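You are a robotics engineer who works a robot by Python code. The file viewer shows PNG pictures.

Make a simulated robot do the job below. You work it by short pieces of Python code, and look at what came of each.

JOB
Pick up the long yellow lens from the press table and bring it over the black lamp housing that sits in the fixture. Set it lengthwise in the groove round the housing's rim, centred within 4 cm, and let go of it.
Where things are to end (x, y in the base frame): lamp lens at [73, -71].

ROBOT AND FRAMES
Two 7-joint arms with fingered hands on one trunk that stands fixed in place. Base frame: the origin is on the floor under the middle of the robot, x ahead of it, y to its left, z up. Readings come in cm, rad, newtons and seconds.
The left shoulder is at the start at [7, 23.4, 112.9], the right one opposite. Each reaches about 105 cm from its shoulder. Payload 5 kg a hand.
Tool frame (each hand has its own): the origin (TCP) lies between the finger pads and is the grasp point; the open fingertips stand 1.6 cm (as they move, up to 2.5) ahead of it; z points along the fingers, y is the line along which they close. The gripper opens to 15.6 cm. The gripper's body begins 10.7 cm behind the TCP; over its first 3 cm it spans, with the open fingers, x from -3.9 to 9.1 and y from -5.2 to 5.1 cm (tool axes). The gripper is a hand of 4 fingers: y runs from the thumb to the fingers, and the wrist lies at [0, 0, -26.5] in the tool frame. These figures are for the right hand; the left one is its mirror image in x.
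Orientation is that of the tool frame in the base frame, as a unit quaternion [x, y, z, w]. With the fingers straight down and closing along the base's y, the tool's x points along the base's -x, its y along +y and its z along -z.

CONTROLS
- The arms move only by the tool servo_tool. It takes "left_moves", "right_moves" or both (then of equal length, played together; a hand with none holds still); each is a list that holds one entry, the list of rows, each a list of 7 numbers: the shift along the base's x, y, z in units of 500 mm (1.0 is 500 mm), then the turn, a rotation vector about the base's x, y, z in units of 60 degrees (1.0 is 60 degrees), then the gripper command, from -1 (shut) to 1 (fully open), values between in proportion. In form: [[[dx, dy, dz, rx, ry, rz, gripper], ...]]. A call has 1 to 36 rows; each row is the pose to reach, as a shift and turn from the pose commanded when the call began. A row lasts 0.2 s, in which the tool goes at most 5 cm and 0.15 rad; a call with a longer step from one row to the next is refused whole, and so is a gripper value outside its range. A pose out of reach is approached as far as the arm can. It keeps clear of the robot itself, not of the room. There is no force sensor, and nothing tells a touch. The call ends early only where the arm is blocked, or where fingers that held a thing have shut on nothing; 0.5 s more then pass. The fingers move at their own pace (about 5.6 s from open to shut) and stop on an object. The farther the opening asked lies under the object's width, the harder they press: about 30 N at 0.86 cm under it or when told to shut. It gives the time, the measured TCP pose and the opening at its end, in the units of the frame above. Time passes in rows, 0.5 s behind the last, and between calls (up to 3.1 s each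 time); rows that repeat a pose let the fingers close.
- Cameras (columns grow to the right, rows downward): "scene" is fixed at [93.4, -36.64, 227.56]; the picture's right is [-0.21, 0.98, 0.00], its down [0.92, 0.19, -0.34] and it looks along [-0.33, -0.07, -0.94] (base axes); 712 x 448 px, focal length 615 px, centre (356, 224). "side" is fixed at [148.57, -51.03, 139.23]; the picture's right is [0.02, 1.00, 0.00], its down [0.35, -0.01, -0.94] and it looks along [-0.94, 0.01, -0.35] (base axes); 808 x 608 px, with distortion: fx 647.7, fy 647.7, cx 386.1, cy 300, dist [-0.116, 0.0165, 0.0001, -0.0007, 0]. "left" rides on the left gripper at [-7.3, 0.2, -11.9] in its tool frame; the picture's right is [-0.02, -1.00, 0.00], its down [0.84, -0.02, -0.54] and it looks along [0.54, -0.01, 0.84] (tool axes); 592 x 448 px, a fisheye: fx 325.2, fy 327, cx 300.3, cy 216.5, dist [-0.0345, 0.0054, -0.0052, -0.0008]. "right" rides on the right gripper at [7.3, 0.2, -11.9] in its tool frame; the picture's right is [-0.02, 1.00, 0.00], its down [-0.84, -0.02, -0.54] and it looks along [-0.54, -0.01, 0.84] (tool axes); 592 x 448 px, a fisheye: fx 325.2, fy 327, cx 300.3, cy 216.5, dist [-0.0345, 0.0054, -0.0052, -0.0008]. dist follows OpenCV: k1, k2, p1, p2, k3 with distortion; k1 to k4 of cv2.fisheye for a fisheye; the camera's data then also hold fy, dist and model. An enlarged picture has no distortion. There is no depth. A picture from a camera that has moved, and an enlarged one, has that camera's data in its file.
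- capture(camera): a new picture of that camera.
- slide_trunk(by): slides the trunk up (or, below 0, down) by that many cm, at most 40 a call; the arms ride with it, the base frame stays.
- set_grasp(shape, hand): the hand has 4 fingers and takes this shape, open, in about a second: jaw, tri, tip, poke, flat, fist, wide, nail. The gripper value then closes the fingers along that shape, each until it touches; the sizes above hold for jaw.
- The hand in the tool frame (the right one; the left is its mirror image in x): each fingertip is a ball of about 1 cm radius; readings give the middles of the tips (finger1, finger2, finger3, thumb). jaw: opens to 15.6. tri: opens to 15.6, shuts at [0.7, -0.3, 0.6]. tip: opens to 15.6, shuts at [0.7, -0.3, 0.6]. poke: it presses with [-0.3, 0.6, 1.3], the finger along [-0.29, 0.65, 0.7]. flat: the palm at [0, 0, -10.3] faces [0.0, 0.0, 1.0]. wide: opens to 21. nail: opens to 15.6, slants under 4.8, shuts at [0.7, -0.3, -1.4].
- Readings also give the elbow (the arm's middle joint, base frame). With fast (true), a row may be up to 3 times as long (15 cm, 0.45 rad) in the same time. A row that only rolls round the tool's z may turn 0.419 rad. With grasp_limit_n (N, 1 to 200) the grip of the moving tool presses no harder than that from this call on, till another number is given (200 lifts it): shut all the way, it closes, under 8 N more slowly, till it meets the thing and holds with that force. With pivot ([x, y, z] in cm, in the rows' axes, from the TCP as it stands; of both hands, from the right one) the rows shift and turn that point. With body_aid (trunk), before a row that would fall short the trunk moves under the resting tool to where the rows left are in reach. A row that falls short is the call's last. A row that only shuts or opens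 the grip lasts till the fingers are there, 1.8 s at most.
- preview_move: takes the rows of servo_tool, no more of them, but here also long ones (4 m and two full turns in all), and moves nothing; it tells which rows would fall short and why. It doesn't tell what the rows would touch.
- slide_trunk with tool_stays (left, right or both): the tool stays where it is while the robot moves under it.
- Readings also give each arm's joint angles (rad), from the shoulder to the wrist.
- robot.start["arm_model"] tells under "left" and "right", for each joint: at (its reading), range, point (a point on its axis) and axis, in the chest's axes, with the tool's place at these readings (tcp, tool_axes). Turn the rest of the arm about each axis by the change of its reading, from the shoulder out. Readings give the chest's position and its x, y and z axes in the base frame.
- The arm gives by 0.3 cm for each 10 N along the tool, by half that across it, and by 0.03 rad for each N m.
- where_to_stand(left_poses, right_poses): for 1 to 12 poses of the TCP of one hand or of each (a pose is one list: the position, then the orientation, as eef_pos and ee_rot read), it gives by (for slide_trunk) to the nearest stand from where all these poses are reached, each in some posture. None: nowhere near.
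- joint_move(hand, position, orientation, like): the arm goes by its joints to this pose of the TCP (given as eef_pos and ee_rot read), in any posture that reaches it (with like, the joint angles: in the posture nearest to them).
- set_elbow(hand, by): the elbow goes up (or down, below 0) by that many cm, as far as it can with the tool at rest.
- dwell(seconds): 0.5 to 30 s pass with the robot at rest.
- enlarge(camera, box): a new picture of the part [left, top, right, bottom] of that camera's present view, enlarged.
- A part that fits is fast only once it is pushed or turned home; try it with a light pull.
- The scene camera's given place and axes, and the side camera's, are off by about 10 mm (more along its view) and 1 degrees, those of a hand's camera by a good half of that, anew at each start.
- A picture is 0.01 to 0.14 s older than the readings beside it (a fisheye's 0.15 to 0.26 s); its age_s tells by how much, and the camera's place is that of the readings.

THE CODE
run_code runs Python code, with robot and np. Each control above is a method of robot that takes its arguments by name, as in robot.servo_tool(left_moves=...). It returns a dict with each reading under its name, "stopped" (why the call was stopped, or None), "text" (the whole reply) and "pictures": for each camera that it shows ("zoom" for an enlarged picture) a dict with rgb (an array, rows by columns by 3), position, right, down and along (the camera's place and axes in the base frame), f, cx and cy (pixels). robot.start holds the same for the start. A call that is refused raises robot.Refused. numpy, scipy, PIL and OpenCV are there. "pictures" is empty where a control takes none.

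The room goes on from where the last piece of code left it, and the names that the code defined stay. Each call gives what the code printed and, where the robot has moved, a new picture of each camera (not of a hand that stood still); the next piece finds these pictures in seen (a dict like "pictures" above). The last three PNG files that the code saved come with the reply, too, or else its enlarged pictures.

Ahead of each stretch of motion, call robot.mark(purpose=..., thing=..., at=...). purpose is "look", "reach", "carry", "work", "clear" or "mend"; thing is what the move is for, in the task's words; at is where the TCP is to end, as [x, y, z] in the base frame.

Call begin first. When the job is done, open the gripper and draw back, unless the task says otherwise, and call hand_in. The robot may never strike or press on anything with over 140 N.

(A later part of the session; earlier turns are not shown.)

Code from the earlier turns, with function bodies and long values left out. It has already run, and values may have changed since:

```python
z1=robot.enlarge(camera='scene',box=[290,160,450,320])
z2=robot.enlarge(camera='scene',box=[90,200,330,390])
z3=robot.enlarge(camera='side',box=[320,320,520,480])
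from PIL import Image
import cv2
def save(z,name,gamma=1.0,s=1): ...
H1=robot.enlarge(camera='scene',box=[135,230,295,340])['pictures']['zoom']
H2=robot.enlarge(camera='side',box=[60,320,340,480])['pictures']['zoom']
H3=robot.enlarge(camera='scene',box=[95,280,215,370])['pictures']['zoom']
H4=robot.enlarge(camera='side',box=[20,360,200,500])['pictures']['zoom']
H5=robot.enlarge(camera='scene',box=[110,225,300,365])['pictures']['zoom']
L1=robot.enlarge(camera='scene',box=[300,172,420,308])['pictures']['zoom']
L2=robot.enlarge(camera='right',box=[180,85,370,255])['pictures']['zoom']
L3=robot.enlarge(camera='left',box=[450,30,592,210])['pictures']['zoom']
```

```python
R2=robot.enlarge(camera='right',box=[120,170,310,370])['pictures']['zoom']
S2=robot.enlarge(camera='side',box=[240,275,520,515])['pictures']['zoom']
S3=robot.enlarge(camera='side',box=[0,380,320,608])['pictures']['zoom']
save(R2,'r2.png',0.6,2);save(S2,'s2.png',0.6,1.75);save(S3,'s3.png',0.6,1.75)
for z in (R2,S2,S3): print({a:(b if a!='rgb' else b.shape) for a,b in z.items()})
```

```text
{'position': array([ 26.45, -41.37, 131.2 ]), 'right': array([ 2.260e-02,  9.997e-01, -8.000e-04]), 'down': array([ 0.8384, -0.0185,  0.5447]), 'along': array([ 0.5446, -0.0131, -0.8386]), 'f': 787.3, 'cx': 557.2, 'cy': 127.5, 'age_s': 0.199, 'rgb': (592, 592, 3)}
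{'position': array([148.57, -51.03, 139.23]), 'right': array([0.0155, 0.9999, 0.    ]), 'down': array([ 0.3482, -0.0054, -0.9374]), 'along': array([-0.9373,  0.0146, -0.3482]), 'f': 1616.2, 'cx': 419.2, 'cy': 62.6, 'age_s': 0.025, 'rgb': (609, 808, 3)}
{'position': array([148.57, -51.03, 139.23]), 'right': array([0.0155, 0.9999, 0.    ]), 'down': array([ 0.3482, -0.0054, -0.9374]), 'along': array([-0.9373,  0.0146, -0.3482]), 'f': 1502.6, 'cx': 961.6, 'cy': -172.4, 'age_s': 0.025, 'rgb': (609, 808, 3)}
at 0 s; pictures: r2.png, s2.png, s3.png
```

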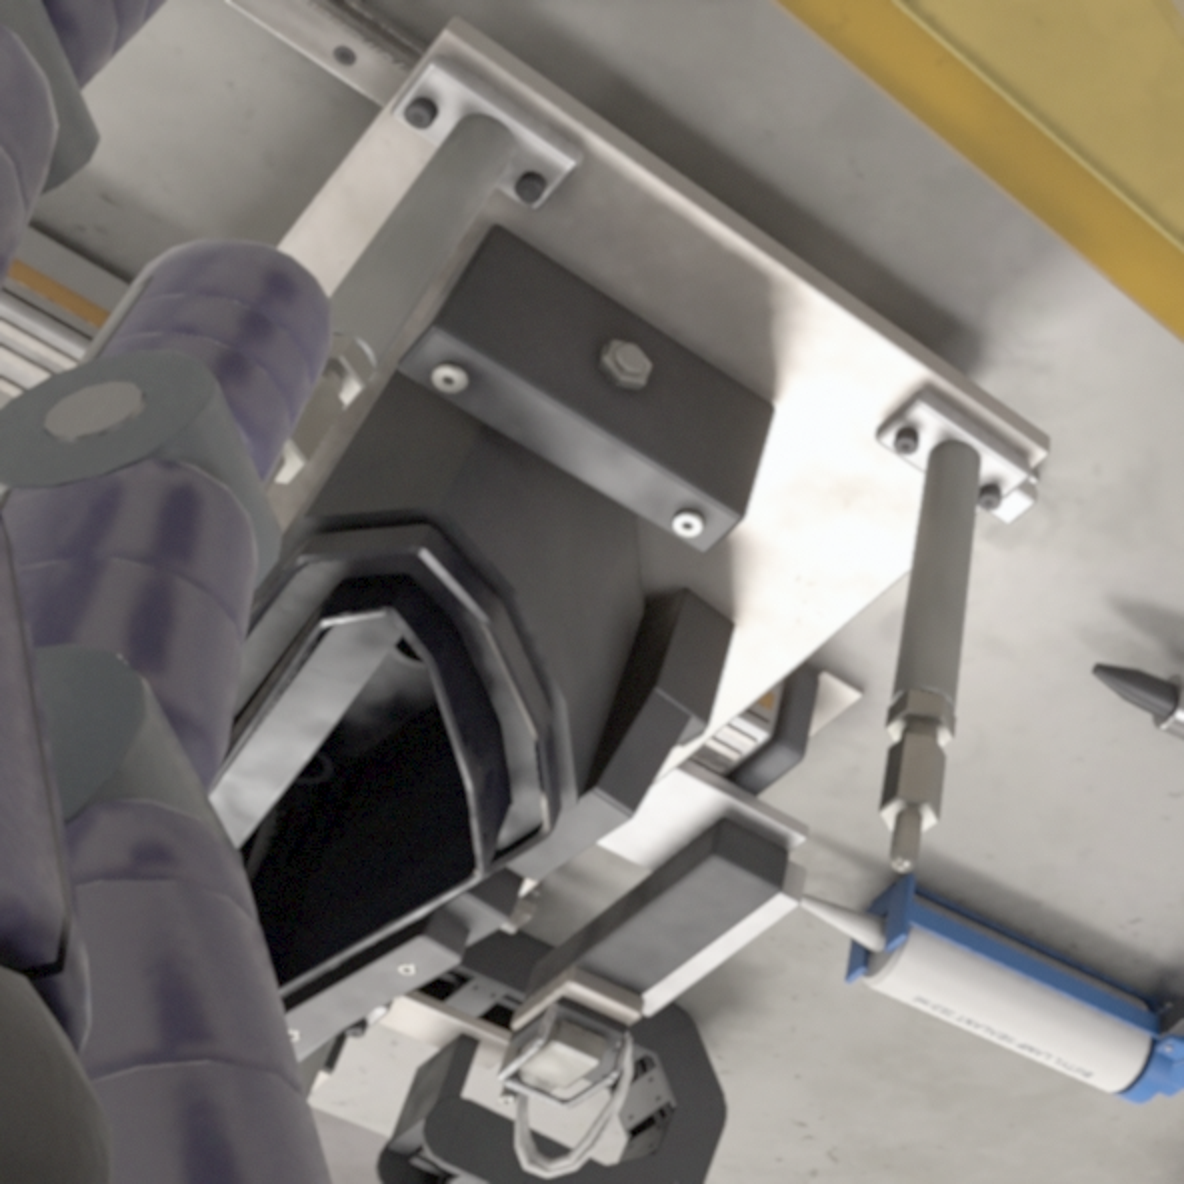

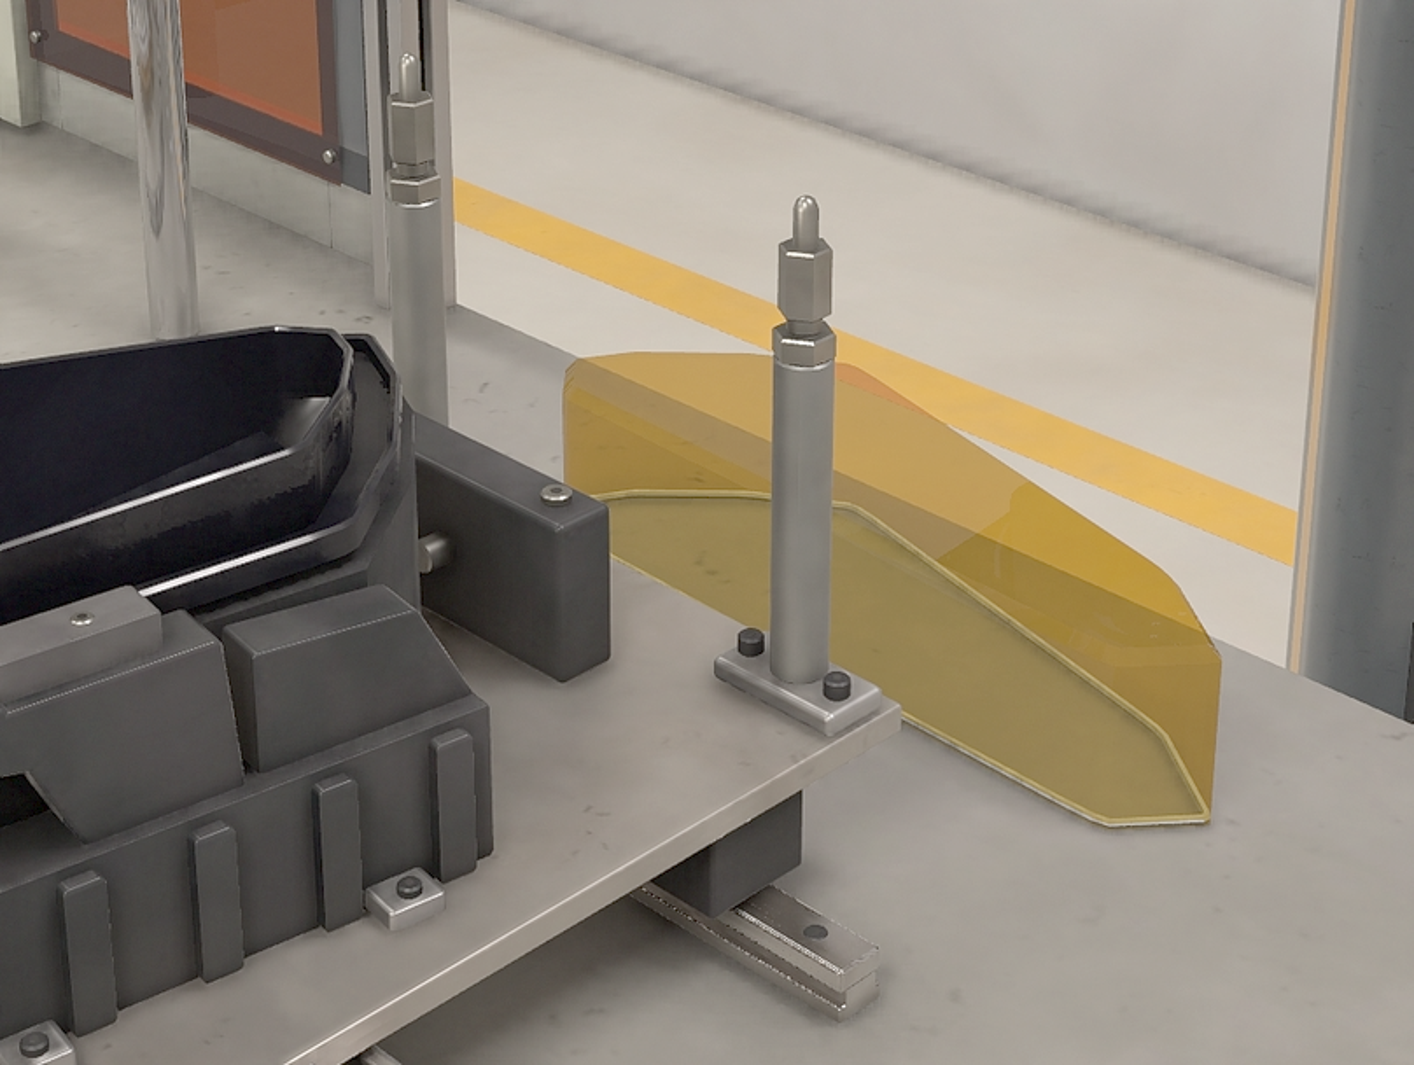

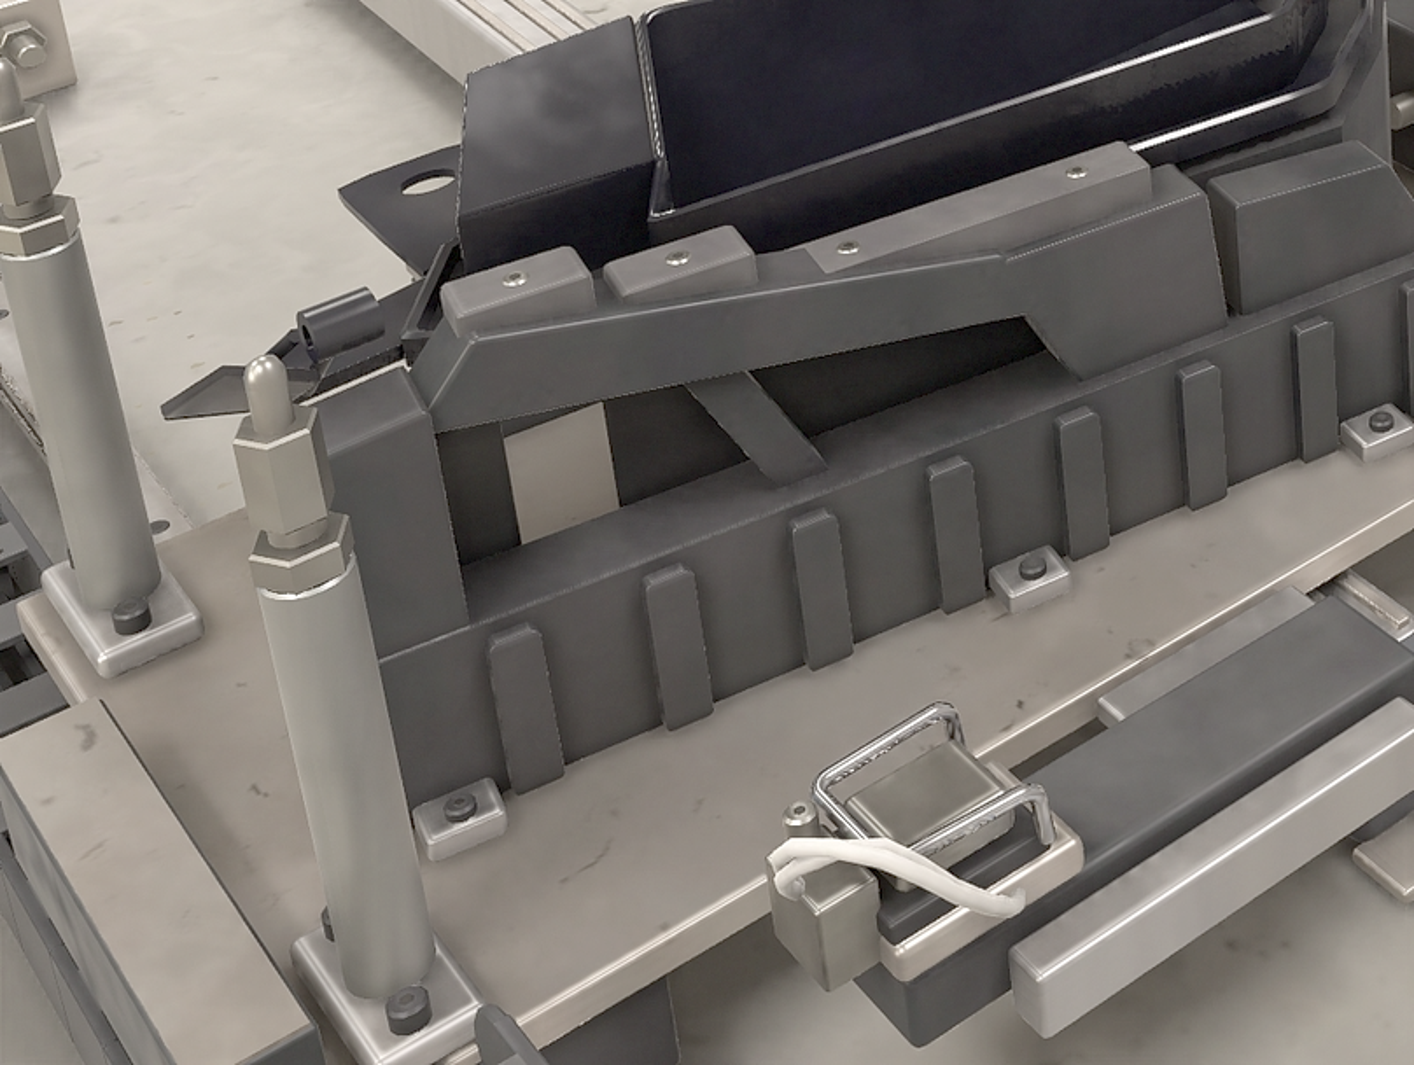

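```python
F1=robot.enlarge(camera='scene',box=[330,60,460,145])['pictures']['zoom']
F2=robot.enlarge(camera='side',box=[360,90,520,210])['pictures']['zoom']
F3=robot.enlarge(camera='side',box=[605,125,765,245])['pictures']['zoom']
F4=robot.enlarge(camera='scene',box=[505,195,645,285])['pictures']['zoom']
from scipy.spatial.transform import Rotation as Rot
def proj0(p,X):
    d=np.array(X)-p['position']
    return np.array([p['cx']+p['f']*d@p['right']/(d@p['along']),p['cy']+p.get('fy',p['f'])*d@p['down']/(d@p['along'])])
st=robot.start
tips={}
for h in ('left','right'):
    R=Rot.from_quat(st[h+'_ee_rot']).as_matrix()
    tips[h]=np.array(st[h+'_eef_pos'])+np.array(st[h+'_fingertips'])@R.T
print(tips)
def ov(p,pts,s):
    a=((p['rgb']/255.)**0.6*255).astype(np.uint8)
    a=cv2.resize(a,None,fx=s,fy=s,interpolation=cv2.INTER_CUBIC)
    for X in pts:
        u=proj0(p,X)*s; r=p['f']*s/((X-p['position'])@p['along'])
        cv2.circle(a,(int(u[0]),int(u[1])),int(r),(255,0,0),1)
        print(u.round(1),round(r,1))
    print()
    return a
a=ov(F1,tips['right'],1.5);b=ov(F4,tips['left'],1.5)
Image.fromarray(np.vstack([a,b])).save('f1.png')
Image.fromarray(ov(F2,tips['right'],1.5)).save('f2.png')
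Image.fromarray(ov(F3,tips['left'],1.5)).save('f3.png')
```

```text
{'left': array([[ 55.3775357 ,   4.51570246, 117.73      ],
       [ 51.00772444,   4.61444228, 117.82      ],
       [ 51.0124244 , -13.03560242, 117.76      ],
       [ 55.35235572, -13.07428236, 117.72      ]]), 'right': array([[ 31.35, -32.9 , 118.82],
       [ 35.82, -32.91, 118.86],
       [ 35.9 , -50.26, 118.8 ],
       [ 31.37, -50.3 , 118.81]])}
[877.5 507. ] 39.7
[848.3 662.1] 40.2
[165.9 538.5] 39.8
[201.7 383.1] 39.3

[852.9 617.5] 40.6
[869.9 450.6] 40.2
[162.3 313.2] 39.7
[140.2 475.4] 40.2

[865.3 690.8] 40.8
[892.6 722. ] 42.4
[157.7 727.2] 42.5
[154.7 693.2] 40.9

[985.2 694.8] 46.3
[884.5 647.2] 44.4
[104.6 652.5] 44.5
[174.9 697.8] 46.4
at 0 s; pictures: f1.png, f2.png, f3.png
```

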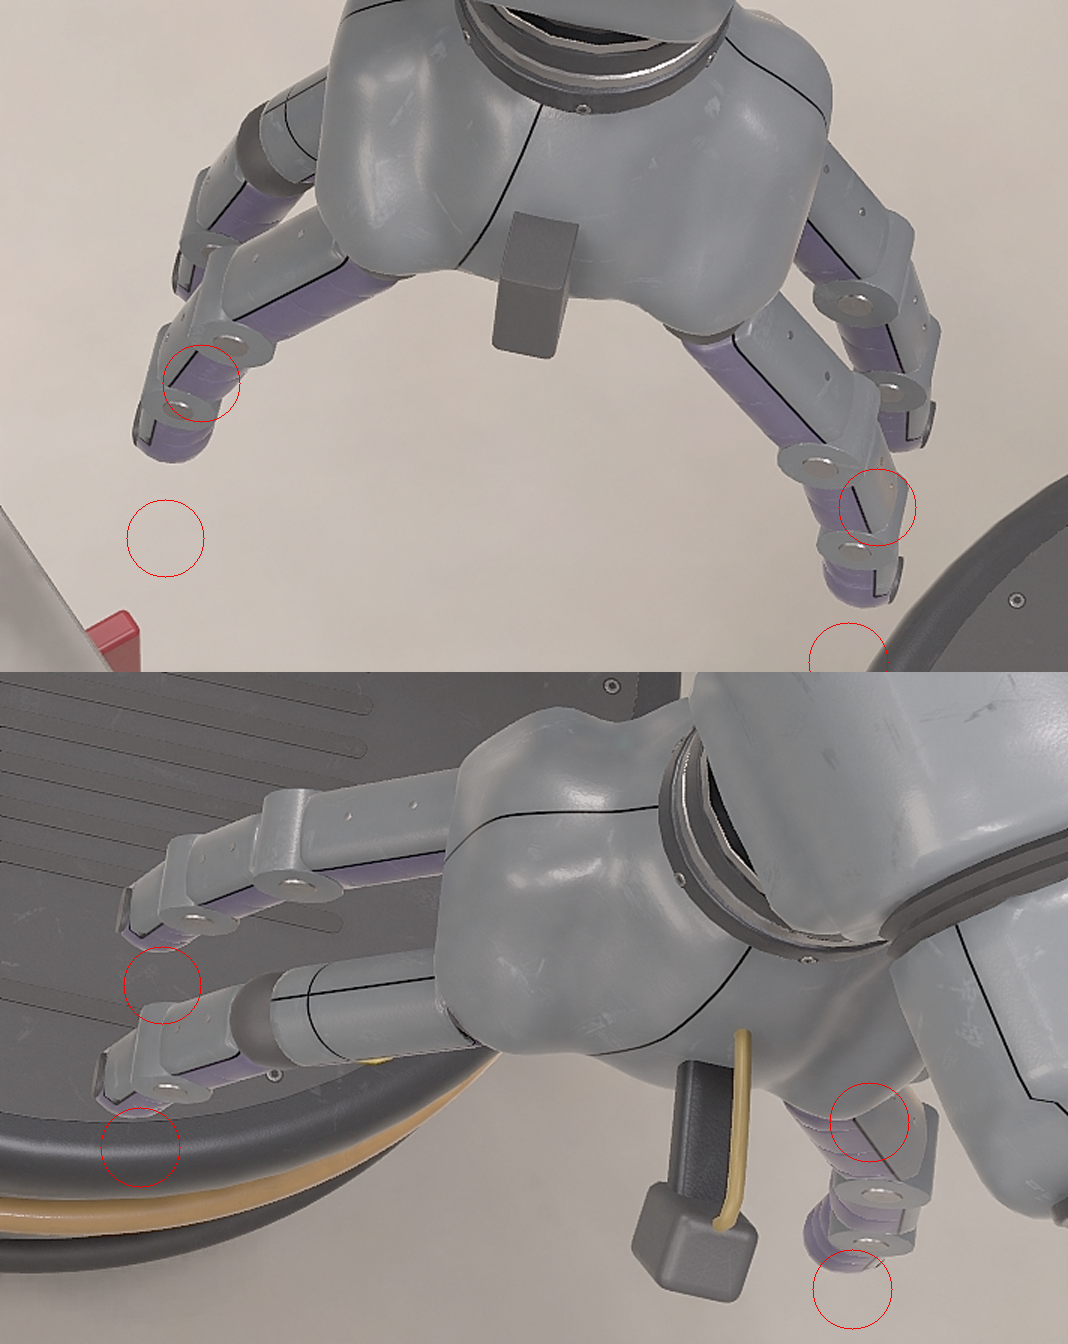

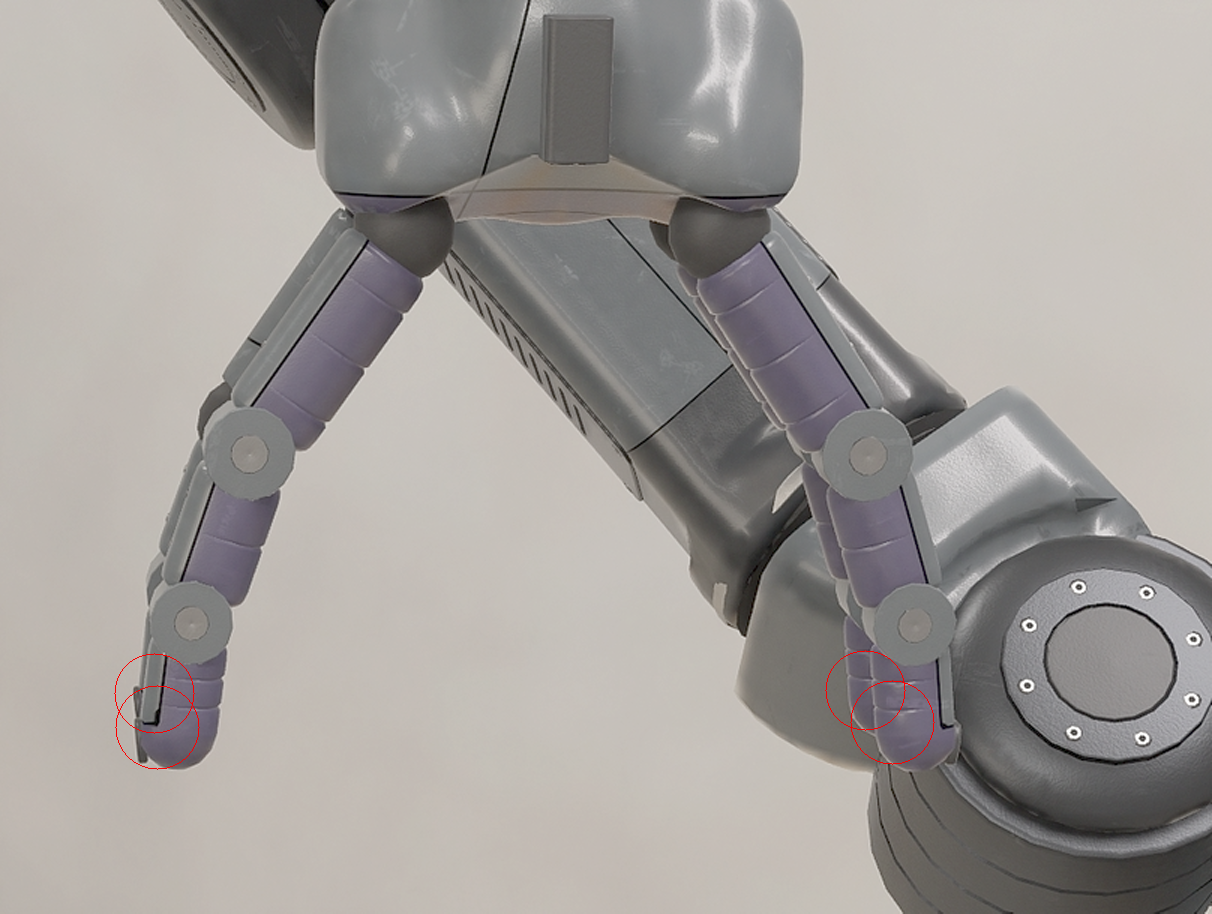

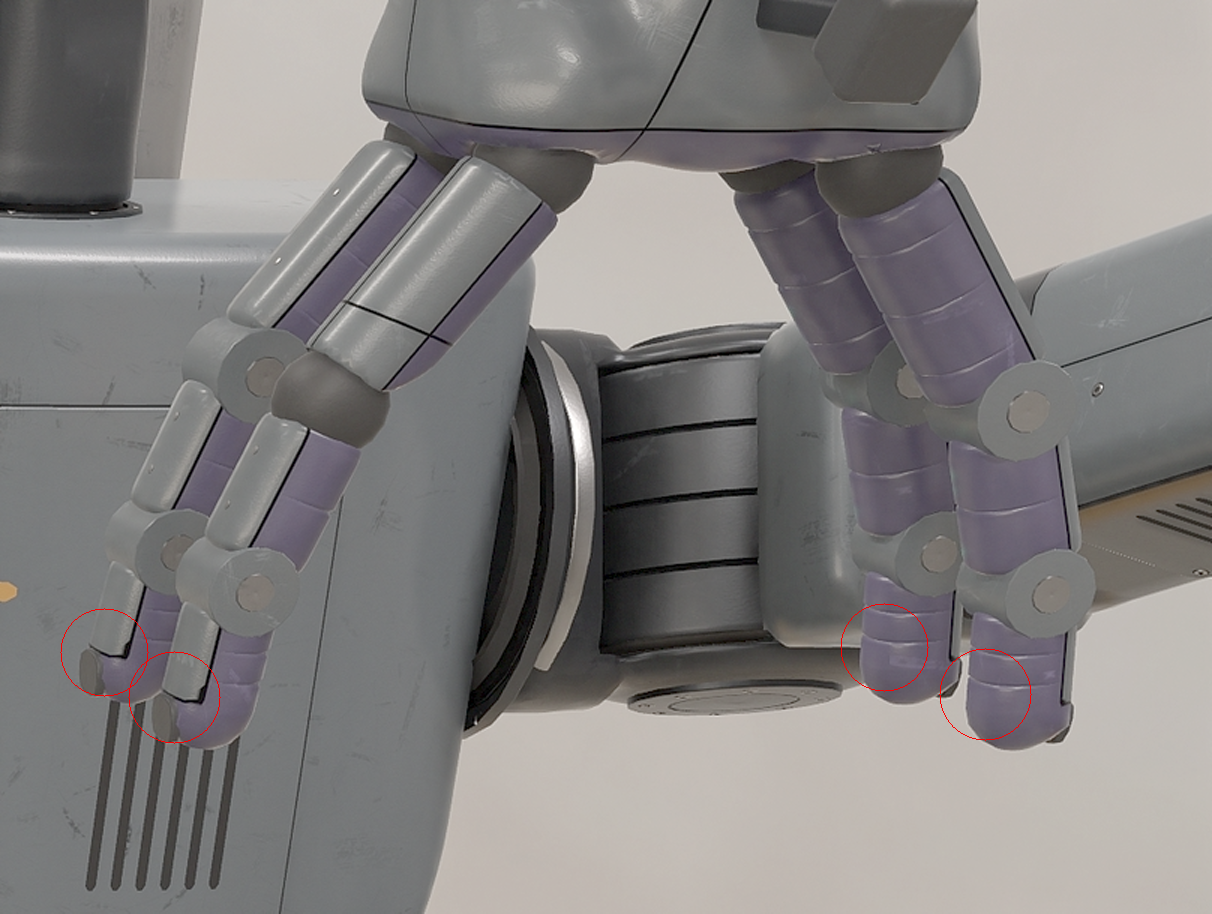

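```python
G1=robot.enlarge(camera='right',box=[60,120,190,260])['pictures']['zoom']
G2=robot.enlarge(camera='right',box=[400,110,530,250])['pictures']['zoom']
Image.fromarray(np.hstack([ov(G1,tips['right'],1),ov(G2,tips['right'],1)])).save('g1.png')
G3=robot.enlarge(camera='left',box=[75,120,205,260])['pictures']['zoom']
G4=robot.enlarge(camera='left',box=[420,130,550,270])['pictures']['zoom']
Image.fromarray(np.hstack([ov(G3,tips['left'],1),ov(G4,tips['left'],1)])).save('g2.png')
```

```text
[1553.3  197. ] 72.9
[1460.9  460.7] 61.5
[405.  480.9] 60.3
[296.8 224.6] 71.6

[336.7 231. ] 75.5
[241.  504.1] 63.7
[-852.5  525. ] 62.4
[-964.5  259.6] 74.1

[262.7 198.5] 74.8
[342.4 465.3] 63.9
[1460.5  485.2] 62.9
[1566.3  230.2] 73.5

[-927.9  175. ] 67.5
[-856.   415.7] 57.6
[152.7 433.7] 56.7
[248.2 203.6] 66.3
at 0 s; pictures: g1.png, g2.png
```

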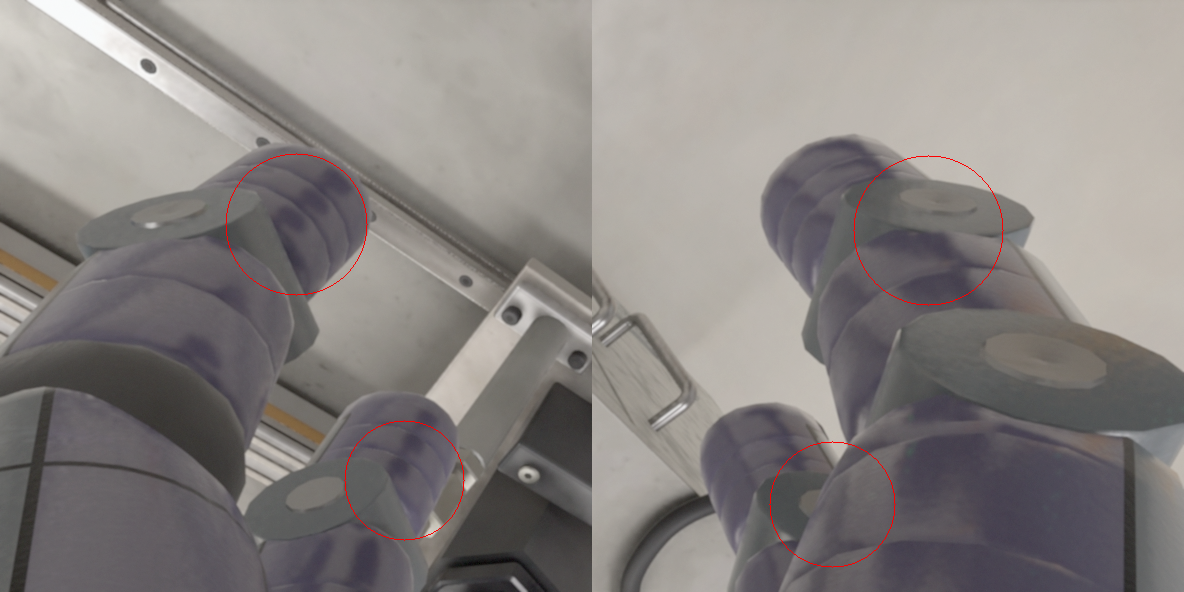

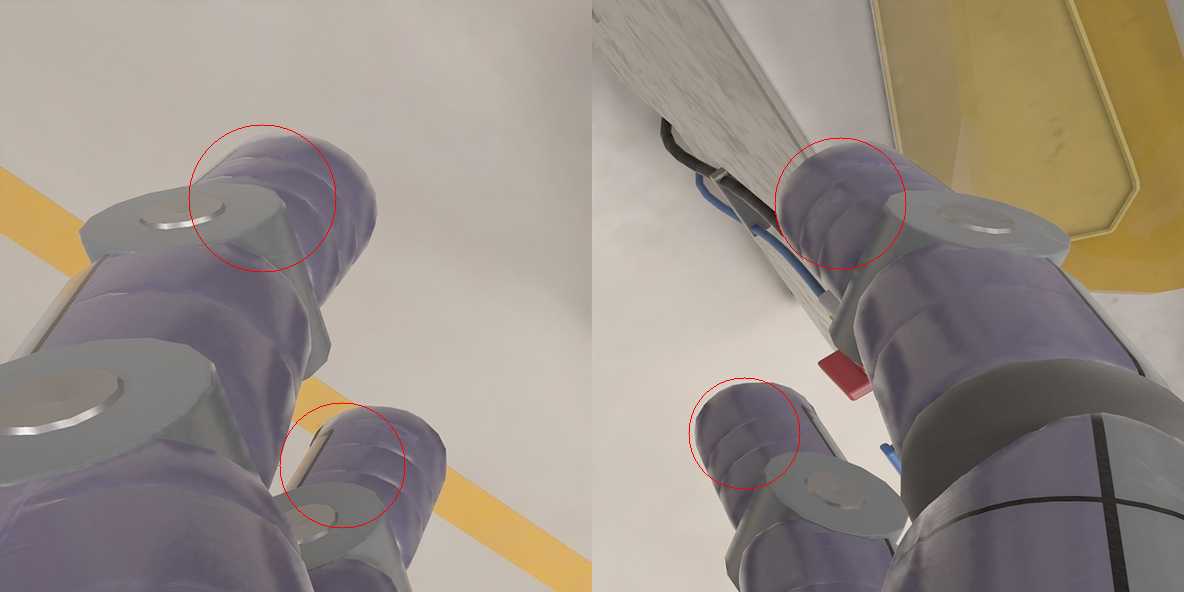

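```python
from scipy.optimize import least_squares
Z1=z1['pictures']['zoom'];Z2=z2['pictures']['zoom'];Z3=z3['pictures']['zoom']
PIC={'L1':(L1,'scene',2),'L2':(L2,'right',2),'L3':(L3,'left',2),'Z3':(Z3,'side',1),'Z2':(Z2,'scene',1),
'H1':(H1,'scene',2),'H2':(H2,'side',1.75),'H3':(H3,'scene',2),'H4':(H4,'side',1.75),'H5':(H5,'scene',2),
'R2':(R2,'right',2),'S2':(S2,'side',1.75),'S3':(S3,'side',1.75),
'F1':(F1,'scene',1.5),'F4':(F4,'scene',1.5),'F2':(F2,'side',1.5),'F3':(F3,'side',1.5),
'G1':(G1,'right',1),'G2':(G2,'right',1),'G3':(G3,'left',1),'G4':(G4,'left',1)}
OBS={
'A':{'L1':(455,190),'L2':(213,338),'L3':(471,950)},
'B':{'L1':(471,122),'L2':(195,238),'L3':(446,994)},
'C':{'L1':(543,117),'L2':(283,205),'Z3':(188,254)},
'D':{'L1':(668,149),'L2':(470,205)},
'E':{'L1':(773,197),'L2':(634,241),'Z3':(373,266)},
'F':{'L1':(951,700),'L2':(995,785),'L3':(171,612),'Z3':(643,462)},
'G':{'L1':(943,851),'L2':(1012,927),'L3':(200,472),'Z3':(681,533)},
'H':{'L1':(845,838),'L2':(909,937),'L3':(293,468),'Z3':(595,537)},
'p2o':{'L1':(552,822),'L2':(616,1172),'L3':(779,345),'Z3':(363,412),'R2':(990,498)},
'p2i':{'L2':(518,1108),'L3':(800,452),'Z3':(288,376),'R2':(906,442)},
'p1i':{'L1':(264,361),'L2':(82,813),'L3':(862,779),'R2':(529,188)},
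's1':{'L1':(172,407),'L3':(1160,707),'R2':(449,379),'H5':(1179,57)},
's2':{'L1':(304,622),'L3':(1157,488),'Z3':(121,253),'R2':(687,524),'H5':(1307,265)},
'p2top':{'L1':(512,657),'S2':(806,197),'R2':(902,868)},
'p1top':{'L1':(193,148),'S2':(408,54)},
'n1':{'H5':(797,634),'H2':(915,594),'R2':(406,969)},
'n2':{'H5':(593,719),'H2':(644,684),'R2':(293,1037)},
'n3':{'H3':(794,652),'H4':(982,546)},
'n4':{'H3':(588,727),'H4':(697,583)},
'b1':{'H5':(1111,667),'S2':(409,883)},
'b2':{'H5':(789,803),'S3':(1032,562)},
'b3':{'Z2':(210,424),'S3':(460,801)},
'p3':{'H3':(220,550),'S3':(129,609)},
'rail':{'Z2':(635,290),'S2':(815,932),'L3':(722,188)},
# housing inner wall top
'iA':{'H1':(1040,117),'H2':(1131,274),'R2':(324,623)},
'iB':{'H1':(1115,127),'H2':(1193,278),'R2':(388,611)},
'iE':{'H1':(1008,520),'H2':(1148,412),'R2':(478,874)},
'i1':{'H3':(715,248),'H4':(925,127)},
'i2':{'H3':(768,395),'H4':(952,372)},
'i3':{'H3':(767,515),'H4':(942,477)},
'k1':{'H3':(487,365),'H4':(612,230)},
'k2':{'H3':(510,524),'H4':(598,477)},
# outer rim top
'oG':{'H3':(481,608),'H4':(510,684)},
'oE':{'H1':(1075,580),'H2':(1213,492),'R2':(548,826)},
'oB':{'H1':(1171,90),'R2':(423,548)},
'oA':{'H1':(1040,72),'R2':(303,558)},
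}
def nomtips(r,h):
    R=Rot.from_quat(r[h+'_ee_rot']).as_matrix()
    return np.array(r[h+'_eef_pos'])+np.array(r[h+'_fingertips'])@R.T
tr,tl=tips['right'],tips['left']
FIX=[(tr[0],'F1',(893,414)),(tr[1],'F1',(861,569)),(tr[2],'F1',(174,424)),(tr[3],'F1',(212,265)),
(tl[0],'F4',(846,561)),(tl[2],'F4',(158,240)),(tl[3],'F4',(134,406)),
(tr[2],'F2',(179,729)),(tr[1],'F2',(915,730)),
(tl[0],'F3',(1015,704)),(tl[1],'F3',(906,659)),(tl[2],'F3',(128,660)),(tl[3],'F3',(206,703)),
(tr[3],'G1',(288,216)),(tr[2],'G1',(392,453)),(tr[0],'G2',(251,207)),(tr[1],'G2',(174,463)),
(tl[0],'G3',(295,207)),(tl[1],'G3',(379,469)),(tl[3],'G4',(261,206)),(tl[2],'G4',(164,438))]
CAMS=['scene','side','right','left']
COR={c:np.zeros(6) for c in CAMS}
def campose(p,c,cor=None):
    k=(cor or COR)[c]
    R=np.stack([p['right'],p['down'],p['along']],1)
    U,_,V=np.linalg.svd(R);R=U@V
    return p['position']+R@k[:3], R@Rot.from_rotvec(k[3:]).as_matrix()
def projp(p,c,s,X,cor=None):
    o,R=campose(p,c,cor); d=(np.array(X,float)-o)@R
    return np.stack([p['cx']+p['f']*d[...,0]/d[...,2],p['cy']+p.get('fy',p['f'])*d[...,1]/d[...,2]],-1)*s, d[...,2]
def proj(n,X,cor=None): return projp(*PIC[n],X,cor)
def ray(n,uv):
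    p,c,s=PIC[n];o,R=campose(p,c)
    d=R@np.array([(uv[0]/s-p['cx'])/p['f'],(uv[1]/s-p['cy'])/p.get('fy',p['f']),1]);return o,d/np.linalg.norm(d)
def tri(ob):
    A=np.zeros((3,3));b=np.zeros(3)
    for n,uv in ob.items():
        o,d=ray(n,uv);M=np.eye(3)-np.outer(d,d);A+=M;b+=M@o
    return np.linalg.solve(A,b)
def onz(n,uv,z):
    o,d=ray(n,uv);return o+d*(z-o[2])/d[2]
LEVEL=[list('ABCDEFGH'),['p2o','p2i','p1i','p3'],['s1','s2'],['b1','b2','b3'],['p1top','p2top']]
def bundle(verbose=True):
    global COR,PTS
    names=list(OBS)
    x0=np.concatenate([COR[c] for c in CAMS]+[tri(OBS[n]) for n in names])
    def res(x,det=False):
        cor={c:x[6*i:6*i+6] for i,c in enumerate(CAMS)};P=dict(zip(names,x[24:].reshape(-1,3)))
        cp={n:campose(v[0],v[1],cor) for n,v in PIC.items()}
        def e(n,X,uv):
            p,c,s=PIC[n];o,R=cp[n];d=(X-o)@R
            u=np.array([p['cx']+p['f']*d[0]/d[2],p['cy']+p['f']*d[1]/d[2]])
            return (u-np.array(uv)/s)*d[2]/p['f']
        r=[];D=[]
        for c in CAMS:
            sg=(1.0,0.0175) if c in('scene','side') else (0.6,0.01)
            r+=list(cor[c][:3]/sg[0])+list(cor[c][3:]/sg[1])
        for k in names:
            for n,uv in OBS[k].items():
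                q=e(n,P[k],uv);r+=list(q/0.08);D.append((k,n,q.round(2)))
        for X,n,uv in FIX:
            q=e(n,X,uv);r+=list(q/0.13);D.append(('fix',n,q.round(2)))
        for g in LEVEL:
            z=np.array([P[k][2] for k in g]);r+=list((z-z.mean())/0.05)
        return D if det else np.array(r)
    s=least_squares(res,x0,loss='soft_l1',x_scale='jac')
    COR={c:s.x[6*i:6*i+6] for i,c in enumerate(CAMS)};PTS=dict(zip(names,s.x[24:].reshape(-1,3)))
    if verbose:
        print('cost',s.cost)
        for c in CAMS: print(c,COR[c][:3].round(2),np.degrees(COR[c][3:]).round(2))
        for k in names: print(k,PTS[k].round(2))
        for d in res(s.x,True):
            if np.abs(d[2]).max()>0.13: print(d)
bundle()
```

```text
cost 32.086794205321524
scene [ 0.11 -0.46  0.69] [-1.44  0.03 -1.12]
side [-0.37  0.47  0.39] [ 0.26  0.02 -0.33]
right [ 0.68  0.36 -0.88] [-0.47 -0.16  0.58]
left [-0.3  -0.07 -0.22] [-0.11 -0.15  0.04]
A [ 41.24 -56.58  80.2 ]
B [ 38.51 -56.62  80.21]
C [ 37.69 -53.96  80.2 ]
D [ 37.87 -48.89  80.2 ]
E [ 38.94 -44.52  80.2 ]
F [ 56.89 -33.76  80.17]
G [ 62.4  -32.93  80.19]
H [ 62.69 -36.58  80.21]
p2o [ 66.08 -46.53  88.15]
p2i [ 63.22 -49.38  88.16]
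p1i [ 52.11 -60.51  88.13]
s1 [ 55.89 -62.36  93.19]
s2 [ 62.26 -56.04  93.21]
p2top [ 64.54 -47.77 104.96]
p1top [ 50.53 -61.75 104.97]
n1 [ 79.17 -68.36  98.29]
n2 [ 83.35 -73.94  98.32]
n3 [ 86.02 -77.69  99.66]
n4 [ 88.43 -80.99 100.55]
b1 [ 76.68 -59.86  87.73]
b2 [ 83.75 -69.52  87.73]
b3 [ 93.23 -82.38  87.73]
p3 [ 86.15 -94.67  88.15]
rail [ 71.31 -47.32  81.96]
iA [ 60.82 -65.48  98.71]
iB [ 60.6  -63.57  98.48]
iE [ 71.74 -63.34  99.62]
i1 [ 78.82 -80.67 103.24]
i2 [ 81.13 -79.82  99.92]
i3 [ 83.46 -79.24  99.34]
k1 [ 82.12 -84.48 103.08]
k2 [ 84.88 -84.01 100.22]
oG [ 86.51 -85.06  97.51]
oE [ 72.36 -61.67  97.42]
oB [ 59.02 -62.51  97.47]
oA [ 59.3  -66.15  97.49]
('F', 'L2', array([0.05, 0.16]))
('F', 'L3', array([-0.01,  0.25]))
('iE', 'H1', array([-0.21,  0.03]))
('oE', 'H1', array([-0.18, -0.12]))
('fix', 'F1', array([ 0.  , -0.15]))
('fix', 'F3', array([-0.14,  0.03]))
at 0 s; pictures: none, as the robot has not moved
```

```python
top={'A':{'L1':(443,125),'L2':(145,410),'L3':(580,1000)},'B':{'L1':(462,56),'L2':(123,300),'L3':(553,1049)},
'C':{'L1':(537,52),'Z3':(190,133)},'E':{'L1':(785,140),'Z3':(378,145),'L2':(620,300)},'F':{'L1':(966,660),'Z3':(652,326)},
'G':{'L1':(958,818),'L2':(1040,1041),'Z3':(692,395)},'H':{'L1':(852,803),'L2':(925,1053),'L3':(412,462)}}
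for k,v in top.items(): print(k,tri(v).round(2),PTS[k].round(2))
zr=97.47
rim={'A':onz('H1',(1040,72),zr),'B':onz('H1',(1171,90),zr),'C':onz('H1',(1187,205),zr),'D':onz('H1',(1147,415),zr),'E':onz('H1',(1075,580),zr),'F':onz('H3',(775,607),zr),'G':onz('H3',(481,608),zr)}
lens={k:PTS[k] for k in 'ABCDEFGH'}
for k in rim: print(k,rim[k].round(2))
def fit2(a,b):
    ca,cb=a.mean(0),b.mean(0);H=(a-ca).T@(b-cb);th=np.arctan2(H[0,1]-H[1,0],H[0,0]+H[1,1]);R=np.array([[np.cos(th),-np.sin(th)],[np.sin(th),np.cos(th)]]);return th,R,cb-R@ca
ks=list('ABCDEFG')
th,R2d,t=fit2(np.array([lens[k][:2] for k in ks]),np.array([rim[k][:2] for k in ks]))
print(np.degrees(th),t)
for k in ks: print(k,(rim[k][:2]-(R2d@lens[k][:2]+t)).round(2))
# orthophotos
def ortho(n,z,x0,x1,y0,y1,k=30,g=0.5):
    p,c,s=PIC[n]
    ys=np.arange(y0,y1,1/k);xs=np.arange(x0,x1,1/k)
    Y,X=np.meshgrid(ys,xs);P=np.stack([X,Y,np.full_like(X,z)],-1)
    uv,_=projp(p,c,1,P)
    im=cv2.remap(p['rgb'],(uv[...,0]-.5).astype(np.float32),(uv[...,1]-.5).astype(np.float32),cv2.INTER_CUBIC)
    return ((im/255.)**g*255).astype(np.uint8)
im=ortho('H5',zr,55,90,-92,-57,k=32)
Lp=np.array([lens[k][:2] for k in 'ABCDEFGH'])
Q=Lp@R2d.T+t
cv2.polylines(im,[np.int32(np.stack([(Q[:,1]+92)*32,(Q[:,0]-55)*32],1))],True,(255,255,0),1)
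Image.fromarray(im).save('o1.png')
im=ortho('L1',80.2,33,68,-62,-27,k=32,g=.8)
cv2.polylines(im,[np.int32(np.stack([(Lp[:,1]+62)*32,(Lp[:,0]-33)*32],1))],True,(255,0,0),1)
Image.fromarray(im).save('o2.png')
```

```text
A [ 41.18 -56.74  86.61] [ 41.24 -56.58  80.2 ]
B [ 38.45 -56.69  86.82] [ 38.51 -56.62  80.21]
C [ 37.78 -53.89  87.06] [ 37.69 -53.96  80.2 ]
E [ 38.85 -44.36  86.79] [ 38.94 -44.52  80.2 ]
F [ 56.87 -33.68  86.85] [ 56.89 -33.76  80.17]
G [ 62.37 -32.87  86.69] [ 62.4  -32.93  80.19]
H [ 62.7  -36.59  86.78] [ 62.69 -36.58  80.21]
A [ 59.31 -66.13  97.47]
B [ 59.   -62.56  97.47]
C [ 62.   -61.29  97.47]
D [ 67.78 -60.8   97.47]
E [ 72.45 -61.45  97.47]
F [ 85.11 -79.08  97.47]
G [ 86.5  -85.05  97.47]
-84.04479748319707 [112.15764306 -18.65137254]
A [-0.85 -0.59]
B [-0.84  0.27]
C [-0.4   0.44]
D [0.32 0.59]
E [0.52 0.55]
F [ 0.63 -0.34]
G [ 0.63 -0.93]
at 0 s; pictures: o1.png, o2.png
```

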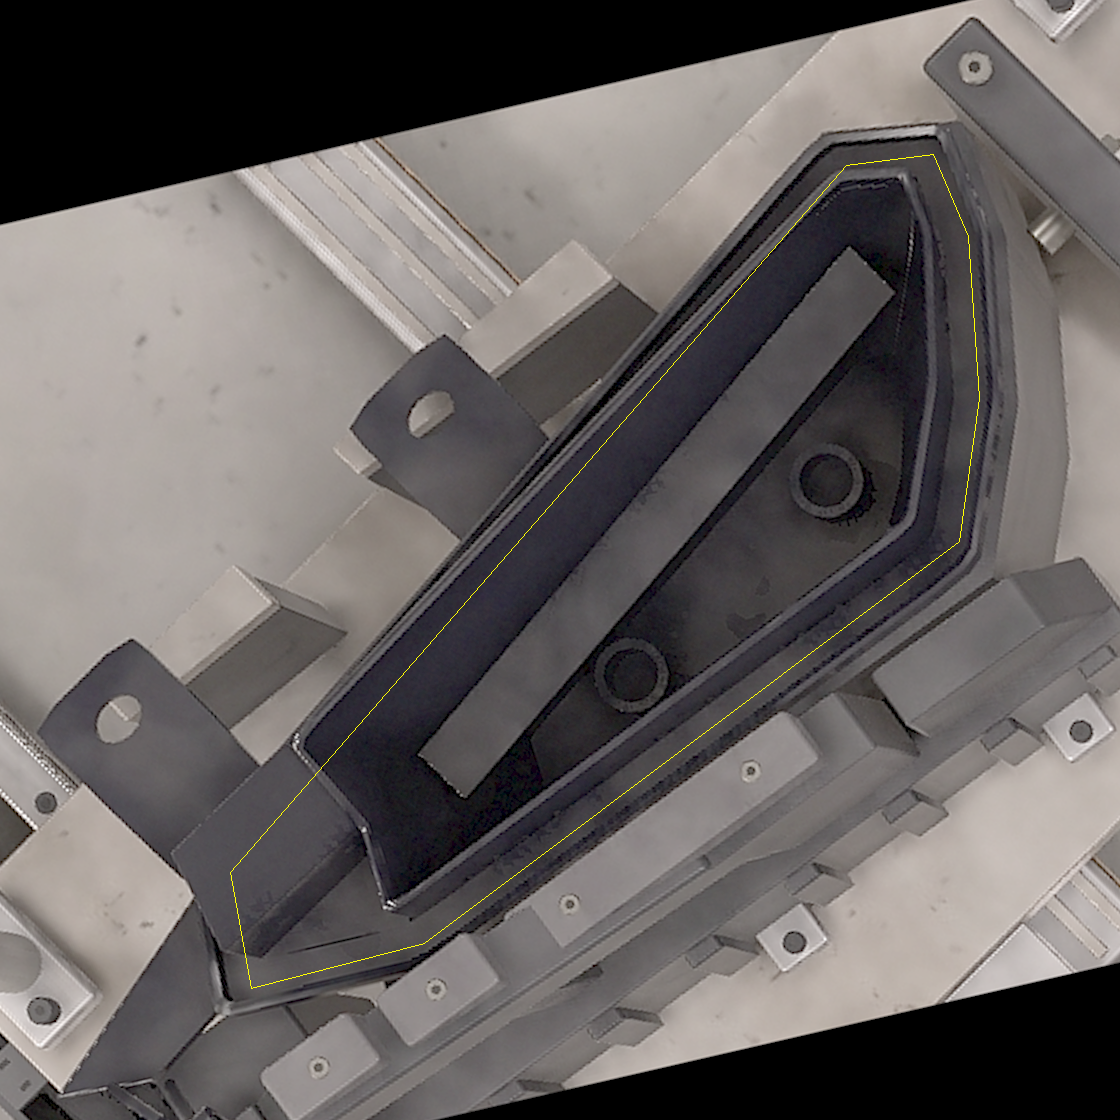

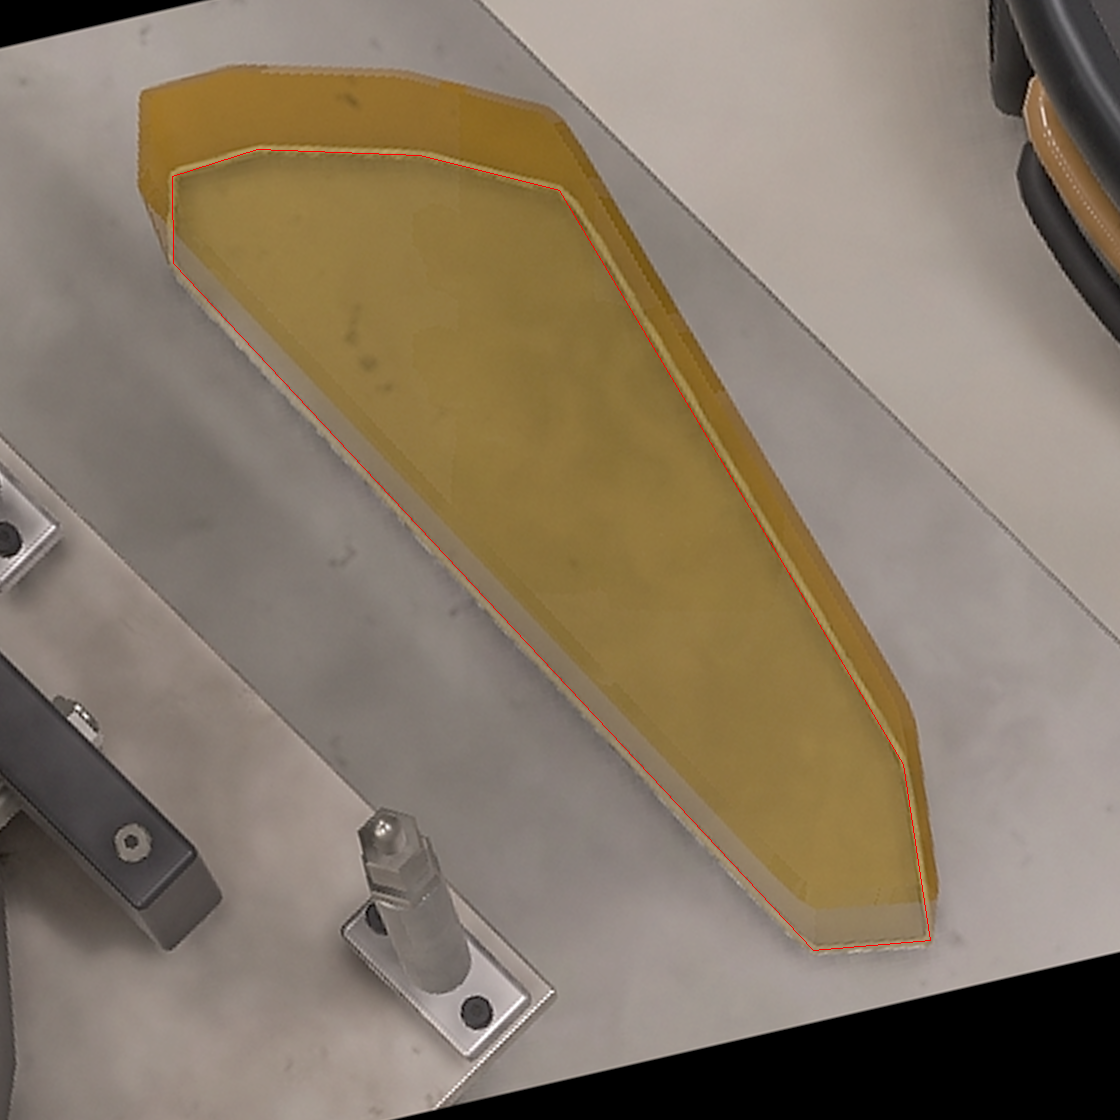

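```python
O1=robot.enlarge(camera='scene',box=[170,0,370,150])['pictures']['zoom']
O2=robot.enlarge(camera='side',box=[0,0,400,370])['pictures']['zoom']
O3=robot.enlarge(camera='scene',box=[0,0,360,260])['pictures']['zoom']
PIC.update(O1=(O1,'scene',2),O2=(O2,'side',1.75),O3=(O3,'scene',2))
save(O1,'a.png',0.7,2);save(O2,'b.png',0.7,1.75);save(O3,'c.png',0.7,2)
```

```text
at 0 s; pictures: a.png, b.png, c.png
```

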